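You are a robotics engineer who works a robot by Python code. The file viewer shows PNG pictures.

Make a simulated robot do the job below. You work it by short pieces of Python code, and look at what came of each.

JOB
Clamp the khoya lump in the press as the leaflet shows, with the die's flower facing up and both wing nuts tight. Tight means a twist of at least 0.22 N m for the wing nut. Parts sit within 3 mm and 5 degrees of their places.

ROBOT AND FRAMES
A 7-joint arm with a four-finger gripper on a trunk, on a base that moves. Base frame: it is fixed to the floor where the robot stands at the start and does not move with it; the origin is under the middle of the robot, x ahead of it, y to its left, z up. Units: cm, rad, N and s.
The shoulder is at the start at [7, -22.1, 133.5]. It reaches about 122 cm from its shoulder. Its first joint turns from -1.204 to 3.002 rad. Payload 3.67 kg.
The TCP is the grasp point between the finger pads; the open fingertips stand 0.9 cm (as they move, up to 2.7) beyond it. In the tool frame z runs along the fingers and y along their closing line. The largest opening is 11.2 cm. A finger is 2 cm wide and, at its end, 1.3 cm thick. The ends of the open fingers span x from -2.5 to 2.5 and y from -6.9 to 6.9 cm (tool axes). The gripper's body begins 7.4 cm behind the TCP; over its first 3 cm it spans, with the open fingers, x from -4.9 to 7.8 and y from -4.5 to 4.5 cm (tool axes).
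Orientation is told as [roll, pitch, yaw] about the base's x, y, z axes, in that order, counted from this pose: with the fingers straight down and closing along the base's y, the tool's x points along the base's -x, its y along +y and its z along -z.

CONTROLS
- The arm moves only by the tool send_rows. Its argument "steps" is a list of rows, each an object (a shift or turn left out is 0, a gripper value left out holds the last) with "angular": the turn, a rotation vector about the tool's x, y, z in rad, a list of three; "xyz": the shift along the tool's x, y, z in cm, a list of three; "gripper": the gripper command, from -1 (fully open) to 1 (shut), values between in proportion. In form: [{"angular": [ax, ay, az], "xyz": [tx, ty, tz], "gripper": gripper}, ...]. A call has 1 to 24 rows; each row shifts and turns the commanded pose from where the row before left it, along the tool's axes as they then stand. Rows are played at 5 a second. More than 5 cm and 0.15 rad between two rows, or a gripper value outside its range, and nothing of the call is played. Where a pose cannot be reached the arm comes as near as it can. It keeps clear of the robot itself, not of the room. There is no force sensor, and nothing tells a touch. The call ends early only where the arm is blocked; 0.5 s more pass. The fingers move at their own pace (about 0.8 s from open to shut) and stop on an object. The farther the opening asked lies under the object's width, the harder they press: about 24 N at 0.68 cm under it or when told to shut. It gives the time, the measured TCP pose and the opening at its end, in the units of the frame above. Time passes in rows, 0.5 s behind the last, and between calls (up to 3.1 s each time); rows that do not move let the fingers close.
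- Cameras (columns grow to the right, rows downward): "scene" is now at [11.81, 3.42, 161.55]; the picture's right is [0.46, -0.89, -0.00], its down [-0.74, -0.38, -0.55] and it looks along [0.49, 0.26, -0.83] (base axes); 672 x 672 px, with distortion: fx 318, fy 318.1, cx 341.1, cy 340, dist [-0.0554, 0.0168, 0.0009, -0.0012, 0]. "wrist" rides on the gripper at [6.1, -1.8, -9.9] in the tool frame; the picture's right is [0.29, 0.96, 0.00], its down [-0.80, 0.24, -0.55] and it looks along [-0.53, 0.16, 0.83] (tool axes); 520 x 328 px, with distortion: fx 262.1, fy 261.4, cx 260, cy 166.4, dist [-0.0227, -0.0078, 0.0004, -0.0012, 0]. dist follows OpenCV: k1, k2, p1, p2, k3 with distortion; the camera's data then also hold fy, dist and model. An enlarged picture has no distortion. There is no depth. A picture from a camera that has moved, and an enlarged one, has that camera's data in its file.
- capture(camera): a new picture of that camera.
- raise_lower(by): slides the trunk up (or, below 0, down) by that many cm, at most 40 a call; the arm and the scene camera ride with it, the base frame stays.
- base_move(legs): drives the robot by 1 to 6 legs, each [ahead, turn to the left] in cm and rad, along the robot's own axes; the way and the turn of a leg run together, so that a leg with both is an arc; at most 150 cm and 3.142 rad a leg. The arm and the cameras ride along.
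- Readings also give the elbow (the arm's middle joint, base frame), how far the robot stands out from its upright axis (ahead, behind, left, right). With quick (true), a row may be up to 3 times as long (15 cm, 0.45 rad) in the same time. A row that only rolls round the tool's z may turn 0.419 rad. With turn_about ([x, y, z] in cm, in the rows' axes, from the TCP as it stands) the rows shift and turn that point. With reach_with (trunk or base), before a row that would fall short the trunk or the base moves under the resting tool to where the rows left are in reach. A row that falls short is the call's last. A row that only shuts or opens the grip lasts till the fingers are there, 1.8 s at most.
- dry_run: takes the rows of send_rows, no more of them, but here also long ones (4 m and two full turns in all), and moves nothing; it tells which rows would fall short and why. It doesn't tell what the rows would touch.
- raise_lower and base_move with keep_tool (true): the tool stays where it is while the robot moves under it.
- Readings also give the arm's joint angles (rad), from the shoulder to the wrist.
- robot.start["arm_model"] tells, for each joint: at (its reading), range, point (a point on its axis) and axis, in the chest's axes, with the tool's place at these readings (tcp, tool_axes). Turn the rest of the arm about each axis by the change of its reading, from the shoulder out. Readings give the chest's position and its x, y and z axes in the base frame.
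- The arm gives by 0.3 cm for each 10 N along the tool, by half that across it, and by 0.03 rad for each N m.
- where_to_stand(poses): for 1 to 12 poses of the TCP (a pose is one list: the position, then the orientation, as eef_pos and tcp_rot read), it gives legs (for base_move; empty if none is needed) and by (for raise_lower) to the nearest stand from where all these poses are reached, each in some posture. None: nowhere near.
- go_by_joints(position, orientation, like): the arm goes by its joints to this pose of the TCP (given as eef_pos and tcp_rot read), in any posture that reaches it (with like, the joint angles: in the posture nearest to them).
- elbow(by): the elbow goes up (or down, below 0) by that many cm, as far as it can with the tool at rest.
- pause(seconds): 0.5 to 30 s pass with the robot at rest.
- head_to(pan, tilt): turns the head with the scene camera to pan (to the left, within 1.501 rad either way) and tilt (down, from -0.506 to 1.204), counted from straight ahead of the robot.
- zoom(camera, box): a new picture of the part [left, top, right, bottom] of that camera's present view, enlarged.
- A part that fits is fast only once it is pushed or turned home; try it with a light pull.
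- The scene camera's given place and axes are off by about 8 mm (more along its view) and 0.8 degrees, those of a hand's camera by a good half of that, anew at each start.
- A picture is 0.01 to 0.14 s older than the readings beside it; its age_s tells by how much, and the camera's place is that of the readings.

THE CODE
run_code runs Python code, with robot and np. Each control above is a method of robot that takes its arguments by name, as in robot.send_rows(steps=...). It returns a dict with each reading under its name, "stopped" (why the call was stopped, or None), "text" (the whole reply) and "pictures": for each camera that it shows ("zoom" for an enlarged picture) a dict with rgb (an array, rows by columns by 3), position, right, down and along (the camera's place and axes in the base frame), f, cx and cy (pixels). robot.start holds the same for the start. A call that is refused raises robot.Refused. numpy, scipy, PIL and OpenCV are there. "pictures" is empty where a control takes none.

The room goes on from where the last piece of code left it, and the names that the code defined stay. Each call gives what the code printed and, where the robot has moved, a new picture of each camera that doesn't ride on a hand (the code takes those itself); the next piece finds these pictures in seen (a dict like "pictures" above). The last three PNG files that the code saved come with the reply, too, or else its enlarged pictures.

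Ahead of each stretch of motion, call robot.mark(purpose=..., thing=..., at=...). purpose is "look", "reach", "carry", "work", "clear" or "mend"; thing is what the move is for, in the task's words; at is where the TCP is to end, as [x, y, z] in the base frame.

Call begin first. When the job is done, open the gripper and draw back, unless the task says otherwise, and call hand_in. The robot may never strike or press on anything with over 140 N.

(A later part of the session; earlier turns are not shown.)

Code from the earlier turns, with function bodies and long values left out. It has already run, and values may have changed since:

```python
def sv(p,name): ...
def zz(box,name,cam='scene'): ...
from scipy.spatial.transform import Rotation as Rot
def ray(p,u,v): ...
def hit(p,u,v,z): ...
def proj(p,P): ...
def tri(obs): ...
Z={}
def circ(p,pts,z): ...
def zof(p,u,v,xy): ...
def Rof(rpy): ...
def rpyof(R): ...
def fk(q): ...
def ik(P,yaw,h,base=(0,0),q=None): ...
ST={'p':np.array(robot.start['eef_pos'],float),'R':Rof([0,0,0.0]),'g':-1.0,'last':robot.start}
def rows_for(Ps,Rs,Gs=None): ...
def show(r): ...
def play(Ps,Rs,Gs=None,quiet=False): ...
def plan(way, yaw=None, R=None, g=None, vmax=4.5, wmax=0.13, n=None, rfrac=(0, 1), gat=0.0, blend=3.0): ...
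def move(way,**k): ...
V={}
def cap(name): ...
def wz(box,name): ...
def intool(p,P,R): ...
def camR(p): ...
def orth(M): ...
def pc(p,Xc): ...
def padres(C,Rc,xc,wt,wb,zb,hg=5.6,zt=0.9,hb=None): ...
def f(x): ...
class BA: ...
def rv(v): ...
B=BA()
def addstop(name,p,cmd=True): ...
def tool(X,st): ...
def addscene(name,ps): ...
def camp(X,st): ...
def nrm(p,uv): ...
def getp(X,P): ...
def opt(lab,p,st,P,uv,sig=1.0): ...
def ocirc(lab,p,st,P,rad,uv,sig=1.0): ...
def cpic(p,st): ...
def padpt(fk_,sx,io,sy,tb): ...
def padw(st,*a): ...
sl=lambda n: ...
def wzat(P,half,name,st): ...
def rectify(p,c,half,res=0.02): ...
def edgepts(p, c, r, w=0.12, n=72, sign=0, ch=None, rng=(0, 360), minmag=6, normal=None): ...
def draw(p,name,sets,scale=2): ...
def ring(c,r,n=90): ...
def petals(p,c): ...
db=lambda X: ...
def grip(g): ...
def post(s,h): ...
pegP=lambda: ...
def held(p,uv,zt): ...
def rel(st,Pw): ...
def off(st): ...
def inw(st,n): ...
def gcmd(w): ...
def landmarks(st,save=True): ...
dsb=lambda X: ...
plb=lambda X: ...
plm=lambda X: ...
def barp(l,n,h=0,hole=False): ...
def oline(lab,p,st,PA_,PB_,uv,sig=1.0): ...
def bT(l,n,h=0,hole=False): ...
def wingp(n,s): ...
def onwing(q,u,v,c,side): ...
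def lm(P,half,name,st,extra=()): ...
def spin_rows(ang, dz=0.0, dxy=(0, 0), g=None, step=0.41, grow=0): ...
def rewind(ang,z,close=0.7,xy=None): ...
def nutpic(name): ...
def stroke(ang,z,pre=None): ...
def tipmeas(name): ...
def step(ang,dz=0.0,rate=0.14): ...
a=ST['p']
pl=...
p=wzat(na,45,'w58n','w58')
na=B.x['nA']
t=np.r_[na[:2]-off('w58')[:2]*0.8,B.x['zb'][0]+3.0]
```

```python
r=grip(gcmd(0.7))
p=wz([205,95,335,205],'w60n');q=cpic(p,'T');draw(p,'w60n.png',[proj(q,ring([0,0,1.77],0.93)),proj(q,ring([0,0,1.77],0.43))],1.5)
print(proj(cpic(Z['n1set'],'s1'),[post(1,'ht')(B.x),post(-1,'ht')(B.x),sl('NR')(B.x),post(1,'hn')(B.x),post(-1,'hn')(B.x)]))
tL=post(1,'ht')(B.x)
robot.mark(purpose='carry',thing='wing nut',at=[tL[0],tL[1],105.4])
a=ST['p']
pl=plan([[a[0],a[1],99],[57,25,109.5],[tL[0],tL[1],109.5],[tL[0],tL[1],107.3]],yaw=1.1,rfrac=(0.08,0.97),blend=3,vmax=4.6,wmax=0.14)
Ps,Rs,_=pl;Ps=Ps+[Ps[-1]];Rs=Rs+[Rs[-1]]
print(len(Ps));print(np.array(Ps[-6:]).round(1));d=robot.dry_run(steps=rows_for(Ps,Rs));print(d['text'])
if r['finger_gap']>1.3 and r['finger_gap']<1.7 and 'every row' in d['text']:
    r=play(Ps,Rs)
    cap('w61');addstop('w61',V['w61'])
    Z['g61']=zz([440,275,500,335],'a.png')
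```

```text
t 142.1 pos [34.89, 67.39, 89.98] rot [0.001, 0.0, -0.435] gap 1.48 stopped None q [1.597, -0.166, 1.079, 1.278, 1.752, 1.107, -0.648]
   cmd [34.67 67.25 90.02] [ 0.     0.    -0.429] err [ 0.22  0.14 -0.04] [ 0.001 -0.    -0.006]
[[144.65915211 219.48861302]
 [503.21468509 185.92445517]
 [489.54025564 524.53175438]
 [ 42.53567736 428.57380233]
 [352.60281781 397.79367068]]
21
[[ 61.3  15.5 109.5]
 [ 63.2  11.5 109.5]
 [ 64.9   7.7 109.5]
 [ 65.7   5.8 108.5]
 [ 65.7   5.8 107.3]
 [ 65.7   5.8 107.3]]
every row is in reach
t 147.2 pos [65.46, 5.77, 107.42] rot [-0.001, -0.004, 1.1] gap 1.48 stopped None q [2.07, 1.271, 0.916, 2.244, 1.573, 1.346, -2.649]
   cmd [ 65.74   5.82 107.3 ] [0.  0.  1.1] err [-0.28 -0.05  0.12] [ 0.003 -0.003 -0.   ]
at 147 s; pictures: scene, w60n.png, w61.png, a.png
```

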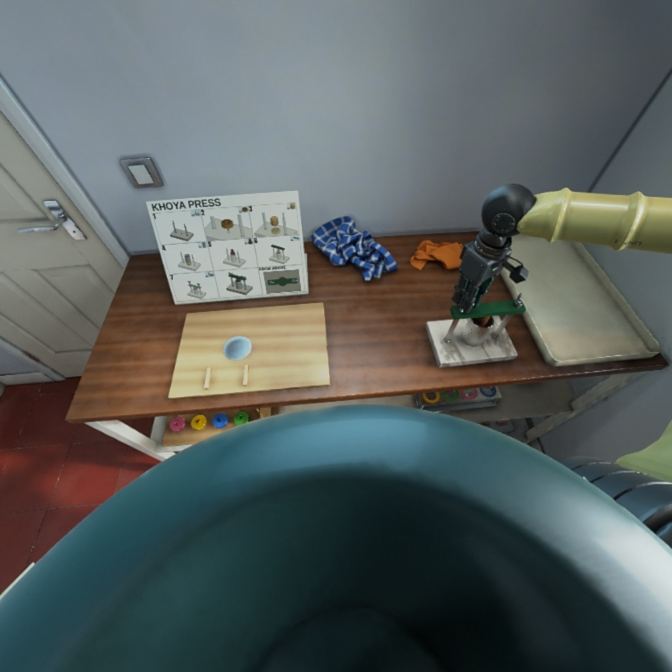

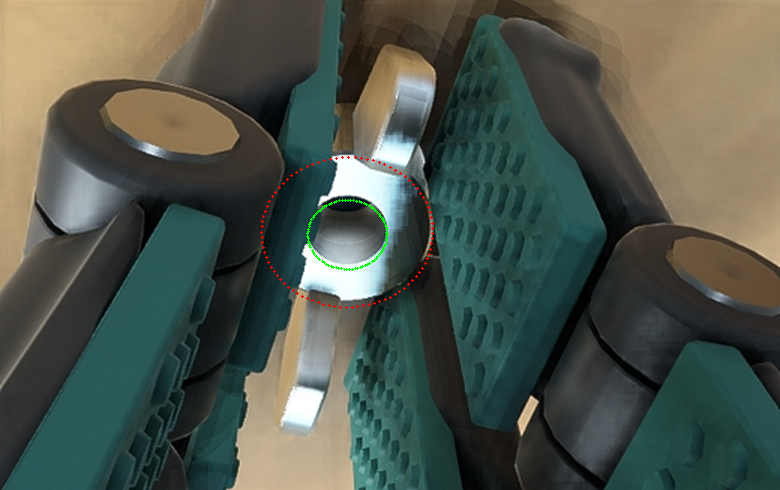

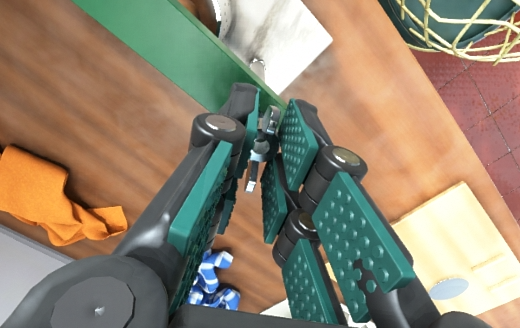

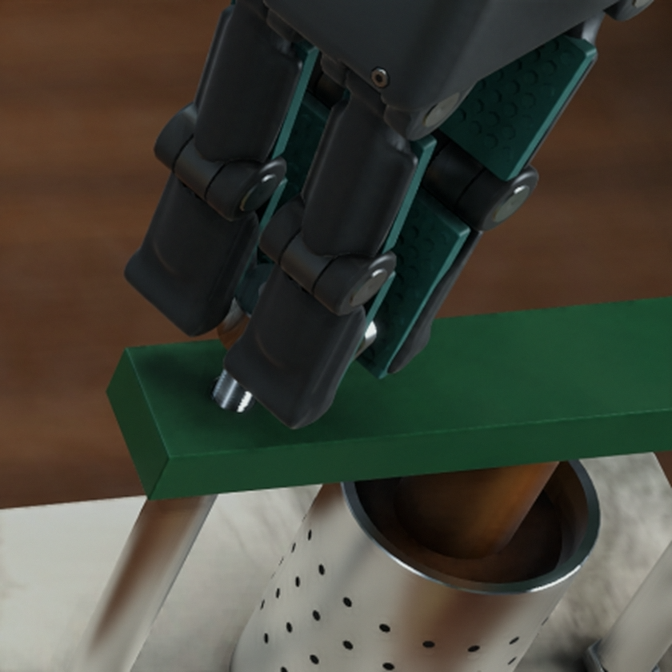

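```python
p=lm(post(1,'hn')(B.x),28,'w61L','w61',[post(1,0)(B.x),post(1,'hs')(B.x)]);q=cpic(p,'w61')
hc=post(-1,0)(B.x);print(B.x['hx1']-hc,B.x['hx2']-hc)
pl_=post(1,0)(B.x)
draw(p,'w61L.png',[proj(q,ring(pl_,0.92)),proj(q,ring(pl_+[0,0,0.42],0.7)),proj(q,ring(pl_+[0,0,6],0.7)),proj(q,ring(pl_+[0,0,10],0.7))])
lm(sl('NL')(B.x),28,'w61C','w61')
p=wz([205,95,335,205],'w61n');q=cpic(p,'T');draw(p,'w61n.png',[proj(q,ring([0,0,1.83],0.93)),proj(q,ring([0,0,1.83],0.43))],1.5)
print(proj(cpic(Z['g61'],'s1'),[padw('w61','f4',1,'o',-1,'t')(B.x),B.x['cL1'],B.x['cL2']]))
```

```text
w61L [[259.5, 164.6], [259.5, 158.6], [257.1, 398.4]]
[-0.67782161 -0.53046049 -0.03373085] [-0.77045783  0.39670384  0.0060742 ]
w61C [[257.5, 165.4]]
[[376.92245936 379.89479292]
 [167.23883493 461.59339244]
 [127.08759504 352.20137962]]
at 147 s; pictures: w61L.png, w61C.png, w61n.png
```

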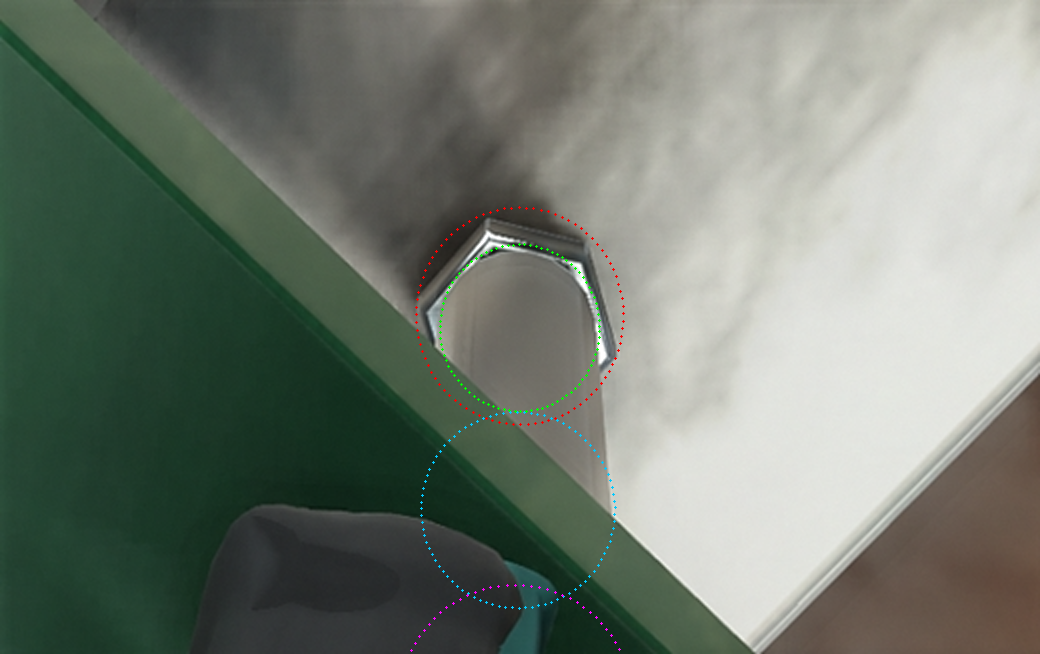

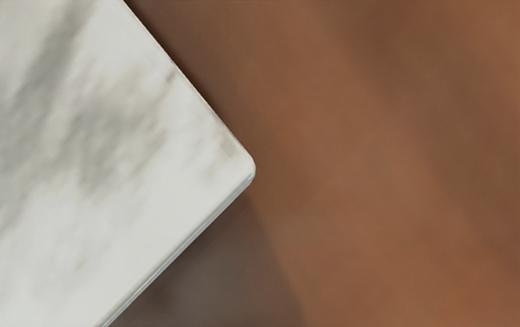

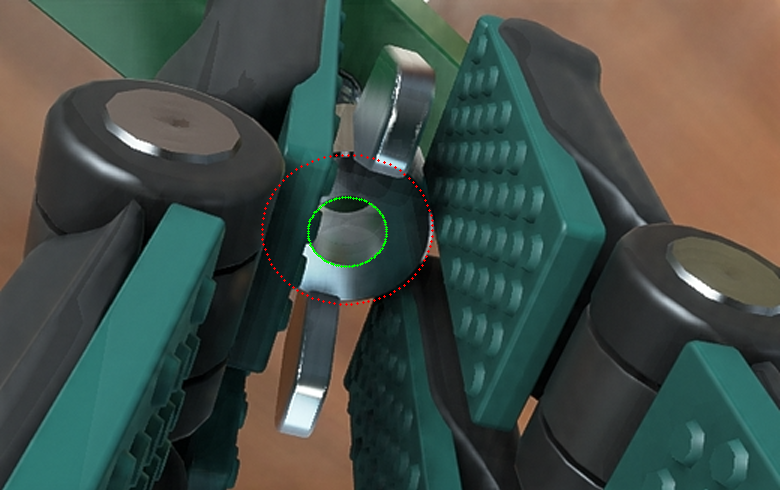

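```python
opt('hxL',V['w61L'],'w61',post(1,0),[259,162.5],1.5);opt('NL',V['w61C'],'w61',sl('NL'),[257,171],4)
opt('gpad',Z['g61'],'s1',padw('w61','f4',1,'o',-1,'t'),[380,378],4)
B.solve(verbose=False);B.p('dw61')
NBZ=1.83+1.265
tL=post(1,'ht')(B.x);nbot=inw('w61',lambda X:np.array([0,0,NBZ]))(B.x);d=tL-nbot;print(tL,nbot,d,off('w61'))
t=ST['p']+[d[0]*0.9,d[1]*0.9,d[2]+0.2]
r=play([(ST['p']+t)/2,t,t],[ST['R']]*3)
cap('w62');addstop('w62',V['w62'])
p=lm(post(1,'hn')(B.x),28,'w62L','w62',[post(1,0)(B.x)]);q=cpic(p,'w62')
draw(p,'w62L.png',[proj(q,ring(pl_,0.87)),proj(q,ring(pl_+[0,0,0.42],0.7))])
Z['g62']=zz([440,275,500,335],'a.png')
print(proj(cpic(Z['g62'],'s1'),[padw('w62','f4',1,'o',-1,'t')(B.x),B.x['cL1'],B.x['cL2']]),tL-inw('w62',lambda X:np.array([0,0,NBZ]))(B.x))
p=wz([225,85,305,165],'w62n');q=cpic(p,'w62');draw(p,'w62n.png',[proj(q,ring(np.r_[tL[:2],101.9],0.4)),proj(q,ring(tL,0.4))],1.5)
```

```text
dw61 [-0.009 -0.05   0.012 -0.     0.     0.   ] +- [0.035 0.035 0.059 0.001 0.001 0.001]
[ 65.74009212   5.82384297 103.69851161] [ 65.55593331   5.80032256 104.29122445] [ 0.18415881  0.02352042 -0.59271284] [-0.18922298 -0.02322861  0.08621599]
t 148.0 pos [65.77, 5.86, 107.0] rot [-0.002, -0.003, 1.098] gap 1.48 stopped None q [2.065, 1.267, 0.913, 2.238, 1.567, 1.339, -2.651]
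   cmd [ 65.9    5.84 106.91] [0.  0.  1.1] err [-0.13  0.02  0.09] [ 0.002 -0.003 -0.002]
w62L [[259.3, 164.5], [259.2, 158.4]]
[[371.88922953 383.9450246 ]
 [167.23081145 461.56800735]
 [127.08428222 352.1870452 ]] [-0.0421917  -0.0700775  -0.18402675]
at 148 s; pictures: scene, w62L.png, a.png, w62n.png
```

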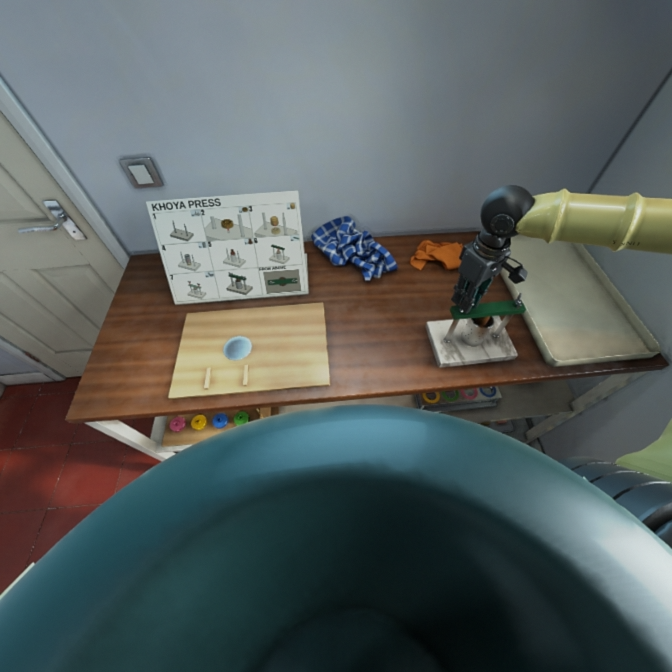

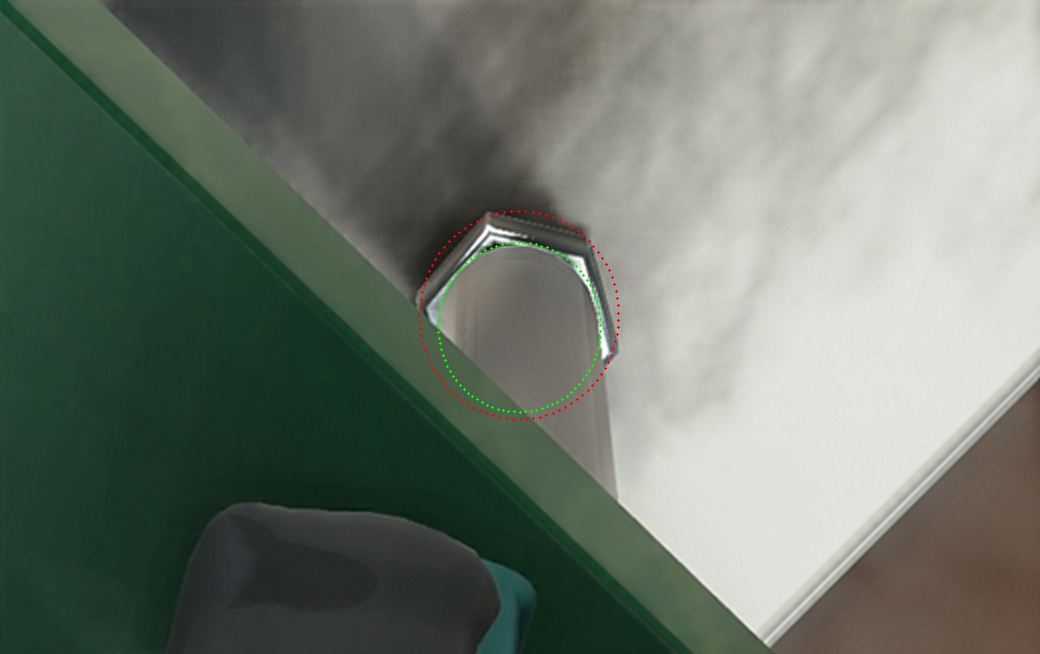

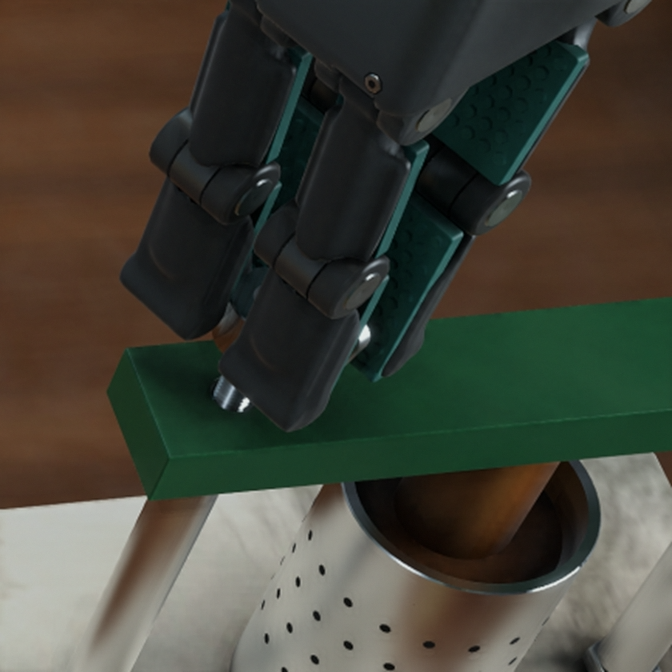

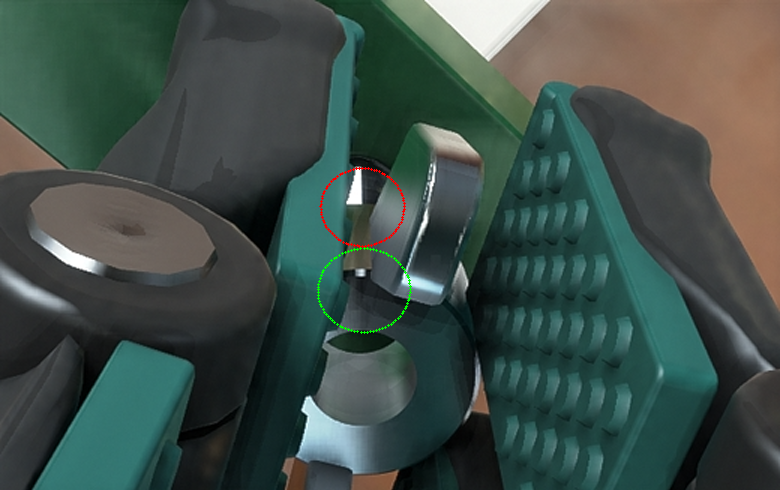

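```python
a=ST['p'];t=a+[-0.02,-0.03,-0.75]
r=play([a+(t-a)*k for k in(0.25,0.55,0.85,1)],[ST['R']]*4)
ez=r['eef_pos'][2]-ST['p'][2]
if ez<0.3:
    a=ST['p'];t=a+[0,0,-0.98]
    r=play([a+(t-a)*k for k in(0.25,0.55,0.8,1,1)],[ST['R']]*5)
cap('w63')
def nutpic2(name):
    p=wz([205,95,335,205],name);q=cpic(p,'T');draw(p,name+'.png',[proj(q,ring([0,0,1.83],0.93)),proj(q,ring([0,0,1.83],0.29))],1.5);return p
nutpic2('w63n');
```

```text
t 149.0 pos [65.81, 5.9, 106.24] rot [0.001, 0.001, 1.097] gap 1.48 stopped None q [2.056, 1.264, 0.908, 2.234, 1.562, 1.328, -2.651]
   cmd [ 65.88   5.81 106.16] [0.  0.  1.1] err [-0.07  0.09  0.08] [-0.     0.001 -0.003]
t 150.1 pos [65.75, 5.74, 105.53] rot [0.0, 0.001, 1.097] gap 1.48 stopped None q [2.046, 1.26, 0.899, 2.232, 1.548, 1.316, -2.648]
   cmd [ 65.88   5.81 105.18] [0.  0.  1.1] err [-0.13 -0.07  0.35] [-0.001  0.    -0.003]
at 150 s; pictures: scene, w63.png, w63n.png
```

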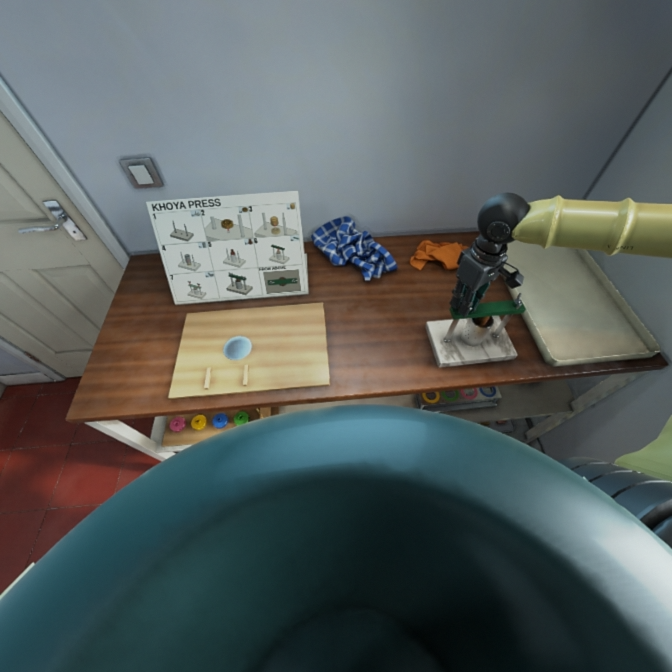

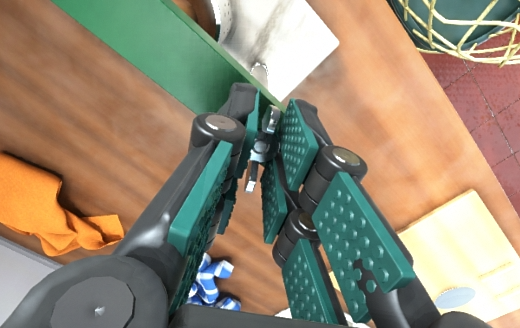

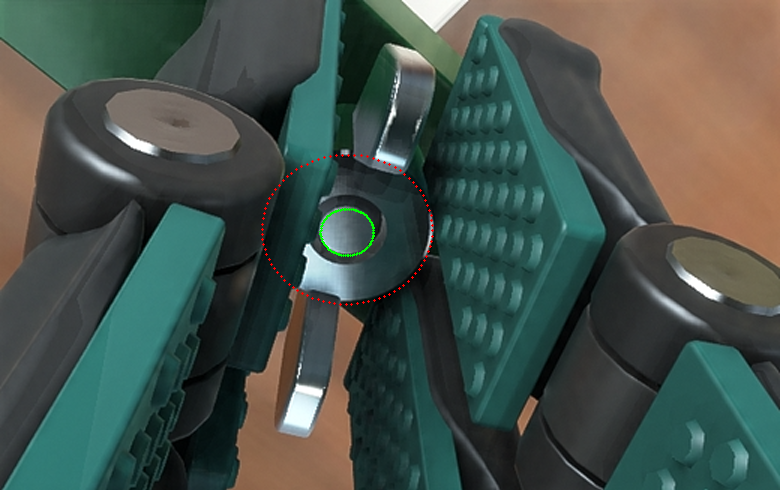

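```python
robot.mark(purpose='work',thing='wing nut',at=[65.75,5.8,104.9])
Ps,Rs,_=spin_rows(5.55);Ps=[np.array([65.84,5.81,105.25])]*len(Ps)
d=robot.dry_run(steps=rows_for(Ps,Rs));print(d['text'])
r=play(Ps,Rs)
nutpic2('w64n');
```

```text
every row is in reach
t 153.5 pos [65.66, 5.77, 105.37] rot [0.001, -0.002, 1.836] gap 1.48 stopped None q [1.983, 1.274, 0.965, 2.231, 1.538, 1.333, 2.897]
   cmd [ 65.84   5.81 105.25] [0.    0.    1.833] err [-0.18 -0.04  0.12] [0.002 0.001 0.003]
at 154 s; pictures: scene, w64n.png
```

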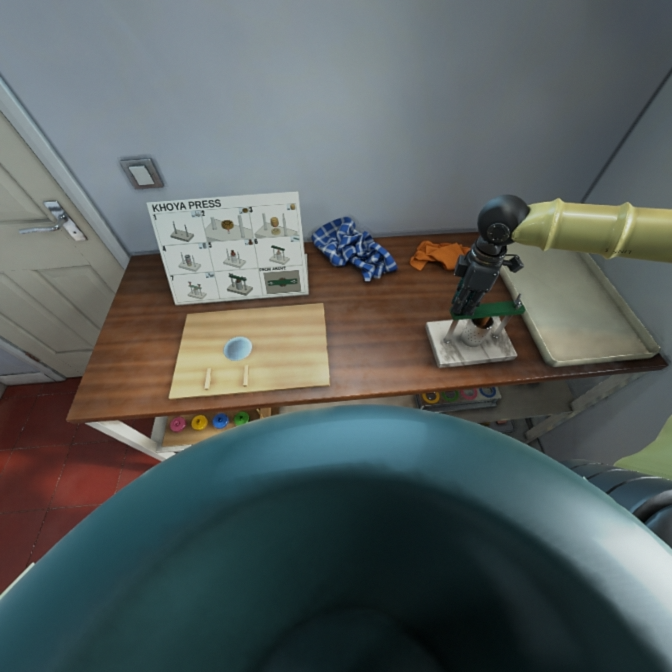

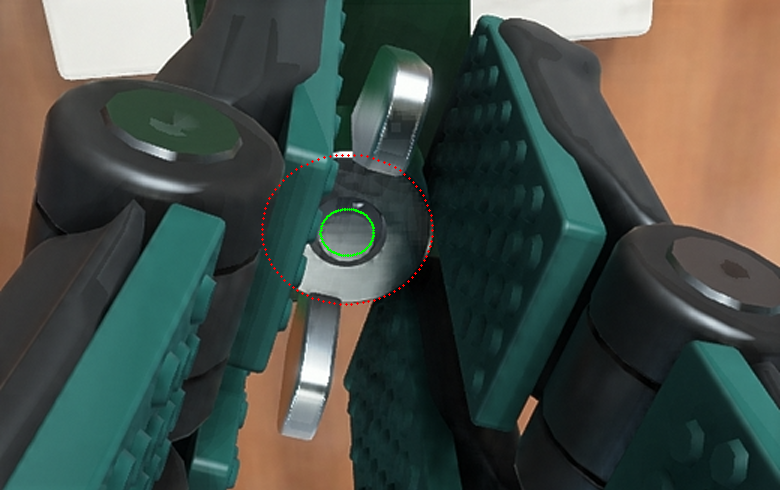

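```python
for zr,zs_ in((105.15,105.05),(105.03,104.93)):
    back=ST['last']['joint angles'][6]+2.925
    r=play(*rewind(back,zr))
    if r['finger_gap']>1.9 or r['stopped']: break
    r=play(*stroke(2.92-r['joint angles'][6],zs_))
    if r['stopped'] or r['finger_gap']>1.7: break
nutpic2('w65n');cap('w65');
```

```text
t 158.5 pos [65.81, 5.8, 105.28] rot [0.0, 0.0, 1.374] gap 1.57 stopped None q [2.046, 1.26, 0.895, 2.232, 1.546, 1.312, -2.922]
   cmd [ 65.84   5.81 105.15] [0.    0.    1.372] err [-0.03 -0.01  0.13] [0.    0.    0.002]
t 162.1 pos [65.74, 5.77, 105.1] rot [0.004, 0.002, 1.813] gap 1.45 stopped None q [1.993, 1.271, 0.953, 2.231, 1.541, 1.332, 2.918]
   cmd [ 65.84   5.81 105.05] [0.    0.    1.813] err [-0.1  -0.04  0.05] [-0.003  0.003 -0.   ]
t 166.9 pos [65.73, 5.92, 105.06] rot [0.002, -0.003, 1.377] gap 1.57 stopped None q [2.016, 1.264, 0.915, 2.231, 1.534, 1.309, -2.923]
   cmd [ 65.84   5.81 105.03] [0.    0.    1.373] err [-0.11  0.11  0.03] [0.003 0.001 0.004]
t 170.5 pos [65.74, 5.83, 104.94] rot [0.001, -0.002, 1.814] gap 1.5 stopped None q [1.993, 1.272, 0.948, 2.231, 1.534, 1.323, 2.918]
   cmd [ 65.84   5.81 104.93] [0.    0.    1.813] err [-0.1   0.02  0.01] [0.002 0.001 0.001]
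at 171 s; pictures: scene, w65n.png, w65.png
```

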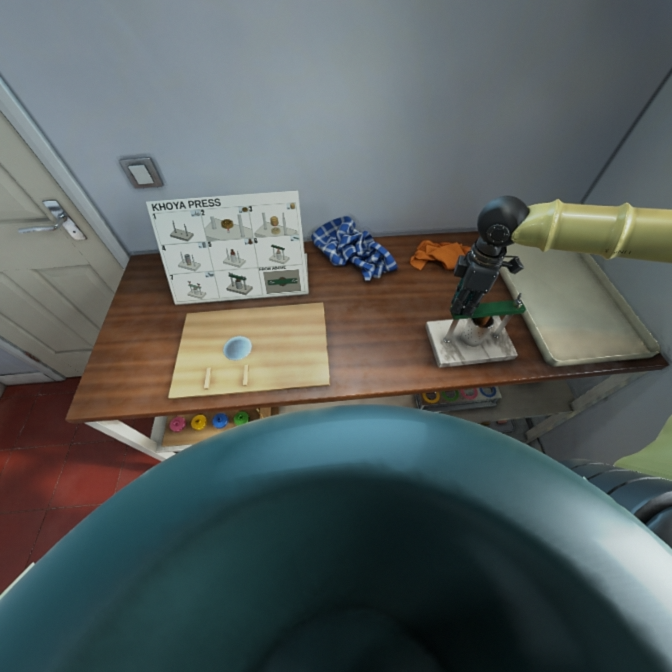

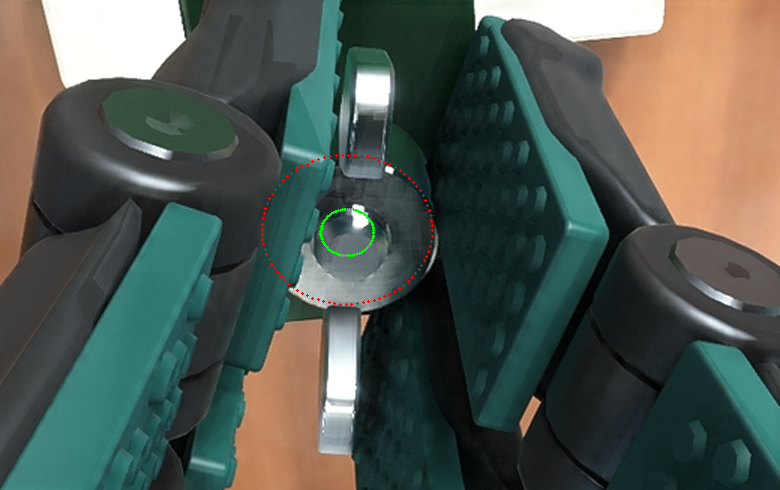

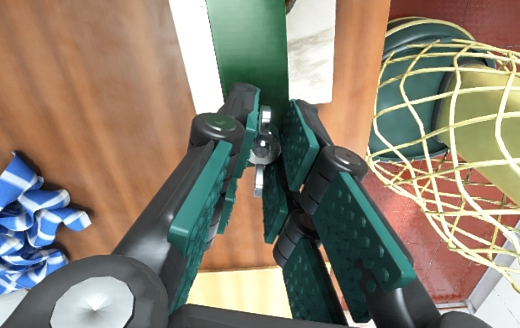

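```python
r=play(*rewind(ST['last']['joint angles'][6]+2.925,104.92))
assert r['finger_gap']<1.9
r=play(*stroke(5.1,104.83));lag=Rot.from_matrix(Rof(r['tcp_rot'])@ST['R'].T).as_rotvec()[2]
if lag<0.009 and r['finger_gap']<1.62:
    r,lag=step(0.73,-0.01,0.147)
nutpic2('w66n')
if lag<0.009 and r['finger_gap']<1.62:
    r=play(*rewind(np.pi+0.03,104.82));g0=r['finger_gap'];tot=0
    r,lag=step(0.73,-0.01,0.147);tot+=0.73
    while tot<2.9 and lag<0.007 and r['finger_gap']<g0+0.08:
        r,lag=step(0.29,-0.003,0.146);tot+=0.29
    print(tot)
nutpic2('w67n');cap('w67');
```

```text
t 175.5 pos [65.69, 5.77, 104.84] rot [-0.003, 0.003, 1.376] gap 1.5 stopped None q [2.028, 1.26, 0.902, 2.232, 1.536, 1.309, -2.92]
   cmd [ 65.84   5.81 104.92] [0.    0.    1.373] err [-0.15 -0.04 -0.08] [-0.004 -0.002  0.003]
t 178.7 pos [65.74, 5.76, 104.85] rot [0.001, -0.002, 2.553] gap 1.5 stopped None q [1.983, 1.272, 0.951, 2.232, 1.527, 1.323, 2.183]
   cmd [ 65.84   5.81 104.83] [0.    0.    2.556] err [-0.1  -0.05  0.02] [ 0.     0.002 -0.003]
t 180.1 j7 2.913 lag -0.0022 gap 1.5 pos [65.74, 5.76, 104.83] None
t 183.4 pos [65.7, 5.81, 104.93] rot [0.0, -0.001, -1.28] gap 1.57 stopped None q [2.012, 1.264, 0.916, 2.231, 1.534, 1.311, -0.267]
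   cmd [ 65.84   5.81 104.82] [ 0.     0.    -1.285] err [-0.14  0.    0.11] [-0.001 -0.     0.005]
t 184.8 j7 0.468 lag -0.0026 gap 1.57 pos [65.73, 5.79, 104.91] None
t 185.6 j7 0.757 lag -0.0026 gap 1.57 pos [65.74, 5.77, 104.91] None
t 186.3 j7 1.04 lag 0.0054 gap 1.47 pos [65.71, 5.76, 104.9] None
t 187.0 j7 1.319 lag 0.0164 gap 1.56 pos [65.69, 5.76, 104.9] None
1.6
at 187 s; pictures: scene, w66n.png, w67n.png, w67.png
```

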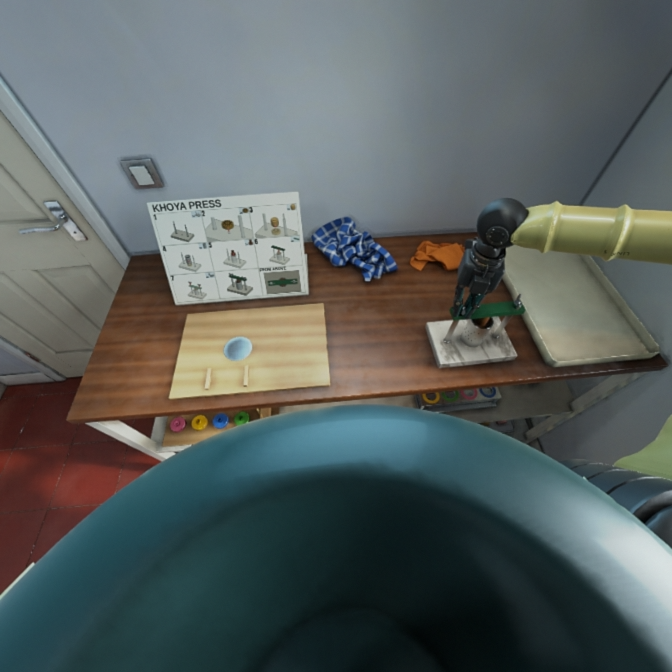

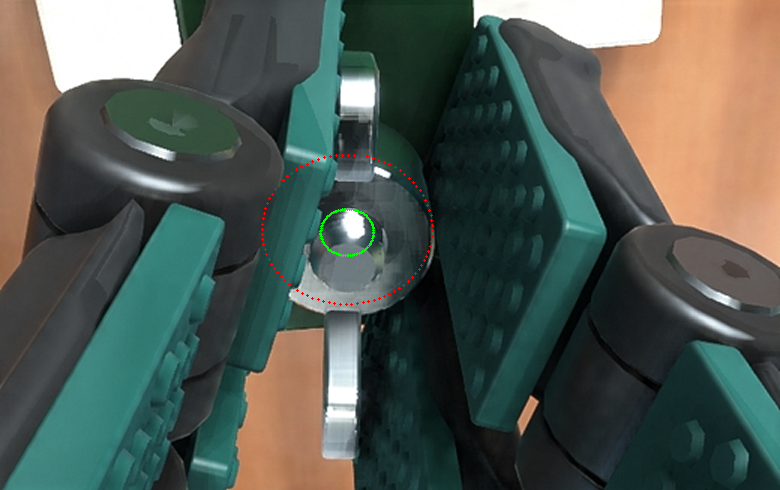

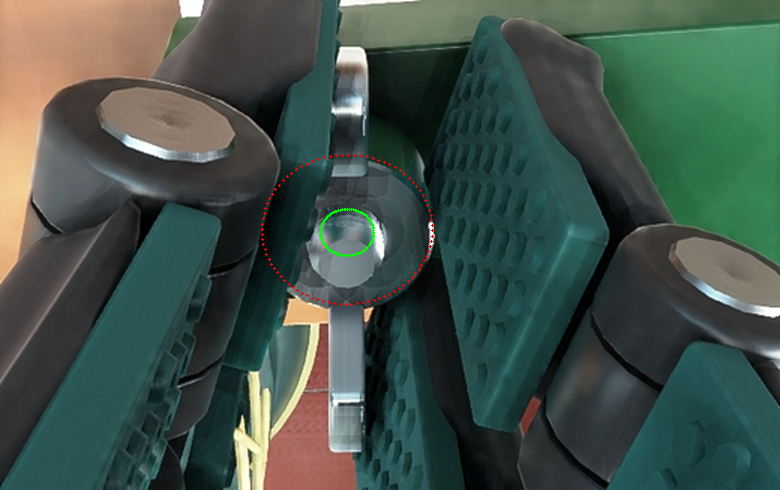

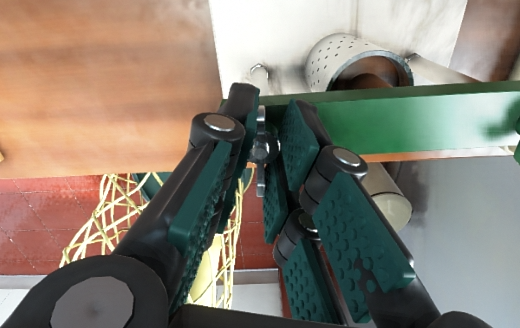

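```python
r,lag=step(0.1,0,0.146)
nutpic2('w68n');
Z['t2']=zz([440,280,545,370],'b.png')
```

```text
t 187.5 j7 1.419 lag 0.0184 gap 1.65 pos [65.69, 5.76, 104.9] None
at 187 s; pictures: scene, w68n.png, b.png
```

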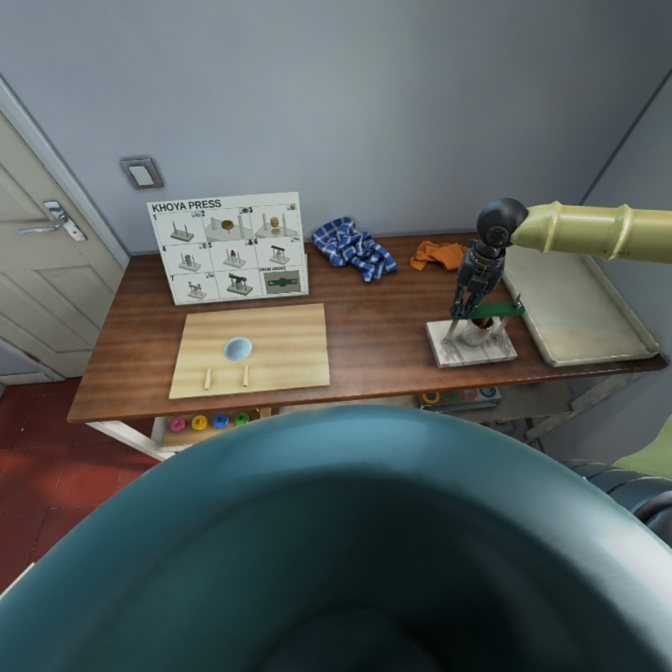

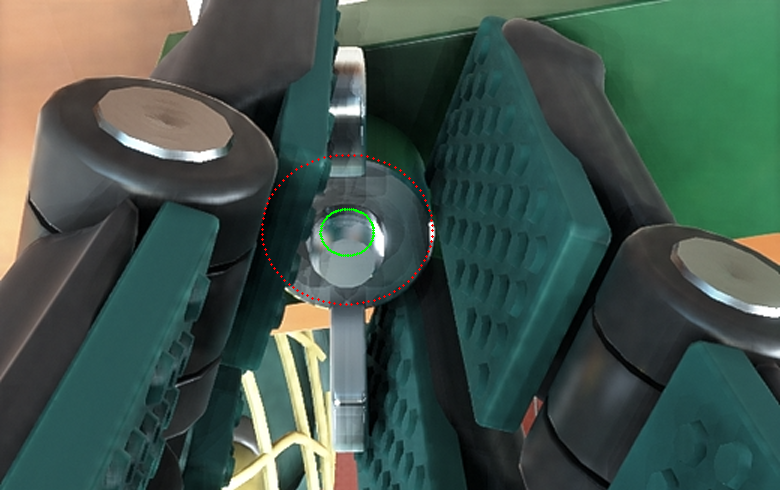

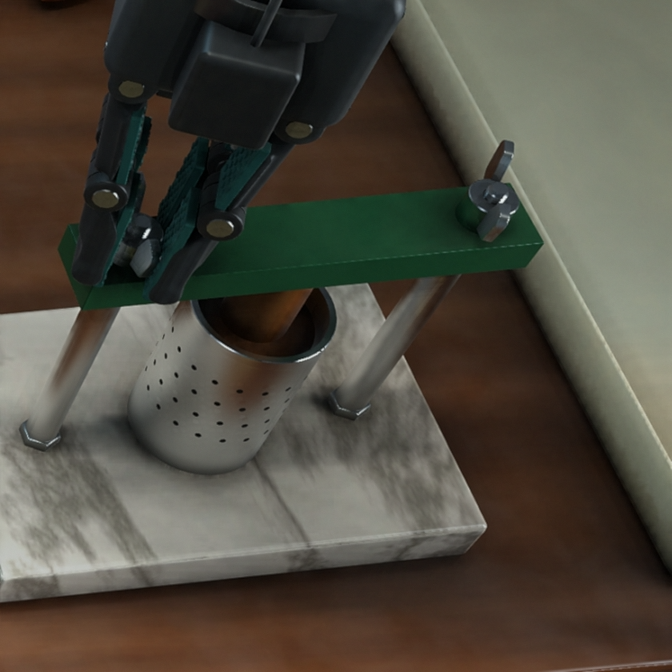

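```python
robot.mark(purpose='clear',thing='wing nut',at=[60,13,120])
r=grip(gcmd(5.5))
nutpic2('w69n')
a=ST['p']
r=move([[a[0],a[1],112],[60,13,120]],g=-1.0,gat=0.45,blend=3,vmax=4)
Z['fin']=zz([420,275,540,380],'a.png')
cap('w70');
```

```text
t 188.1 pos [65.71, 5.8, 104.72] rot [-0.002, -0.003, -2.982] gap 5.53 stopped None q [1.988, 1.269, 0.944, 2.229, 1.529, 1.318, 1.435]
   cmd [ 65.84   5.81 104.8 ] [ 0.     0.    -2.985] err [-0.13 -0.01 -0.08] [0.002 0.003 0.003]
t 190.0 pos [59.88, 13.15, 120.17] rot [0.005, -0.002, -2.988] gap 11.21 stopped None q [2.161, 1.103, 1.091, 2.264, 1.805, 1.457, 1.595]
   cmd [ 60.  13. 120.] [ 0.     0.    -2.985] err [-0.12  0.15  0.17] [-0.005  0.001 -0.003]
at 190 s; pictures: scene, w69n.png, a.png, w70.png
```

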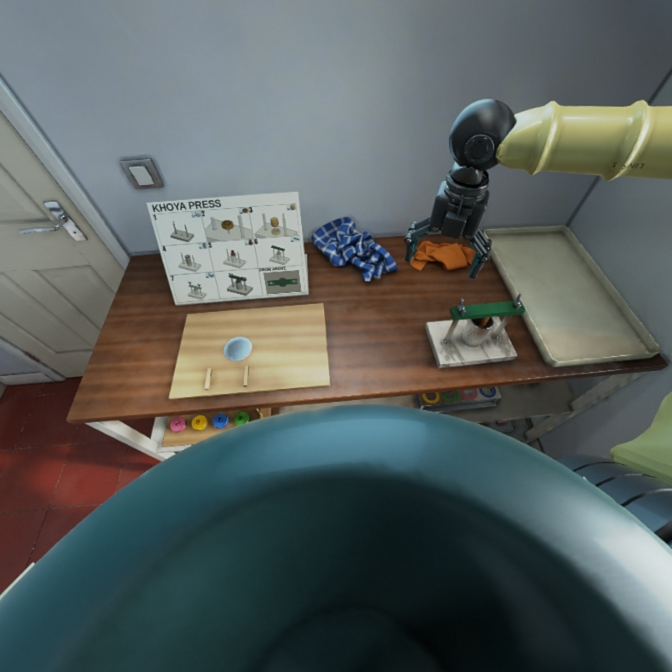

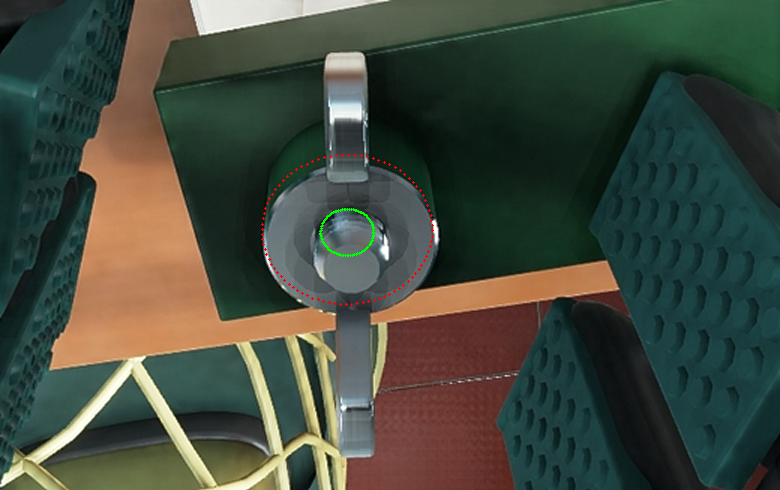

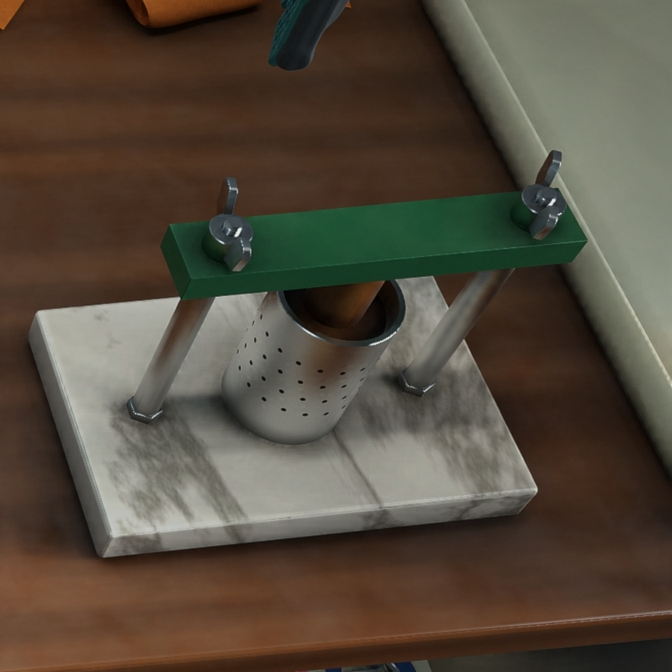

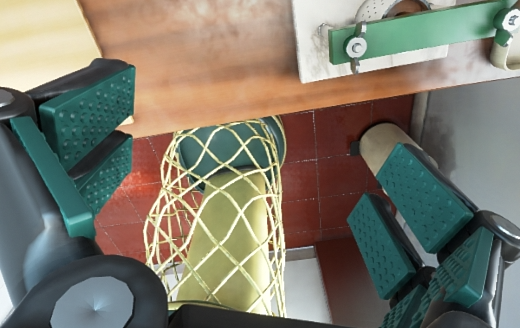

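```python
p=zz([440,285,535,360],'a.png');q=cpic(p,'s1');X=B.x
pcz=lambda z:np.r_[X['pc'],z]
a_=X['pa'][0];L_=np.array([-np.sin(a_),np.cos(a_),0]);N_=np.array([np.cos(a_),np.sin(a_),0])
cor=[pcz(101.9)+s*9.16*L_+n*1.575*N_ for s in(1,-1) for n in(1,-1)]
draw(p,'b.png',[proj(q,ring(pcz(X['slabz'][0]),2.94)),proj(q,ring(pcz(97.25),2.664)),proj(q,ring(np.r_[post(1,0)(X)[:2],101.9+1.265],0.927)),proj(q,ring(np.r_[post(-1,0)(X)[:2],101.9+1.265],0.927)),proj(q,np.concatenate([np.linspace(cor[i],cor[j],40) for i,j in((0,1),(1,3),(3,2),(2,0))]))],1.5)
```

```text
at 190 s; pictures: a.png, b.png
```

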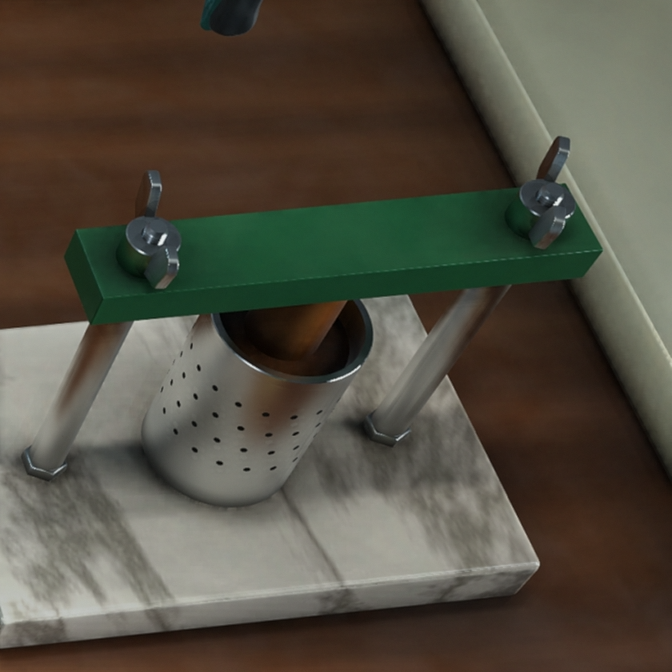

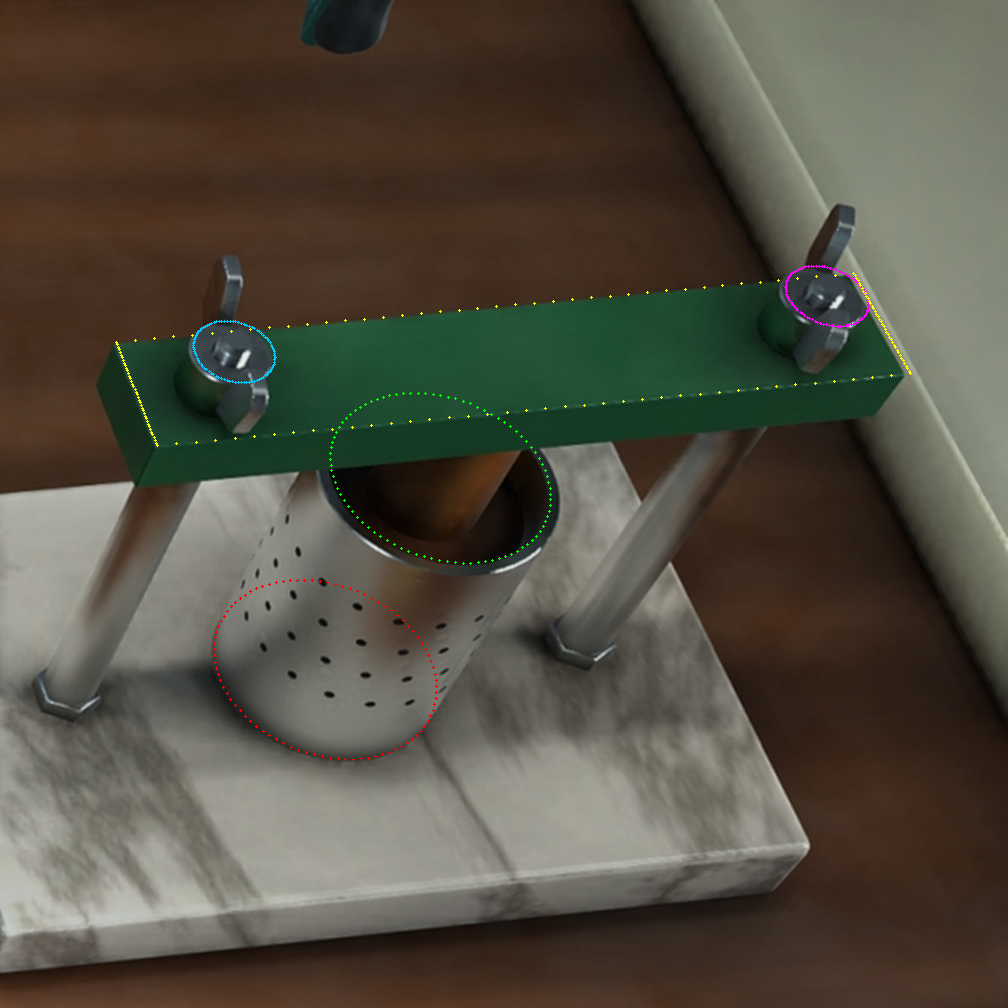

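Request:
hand_in()

```text
Handed in.
```

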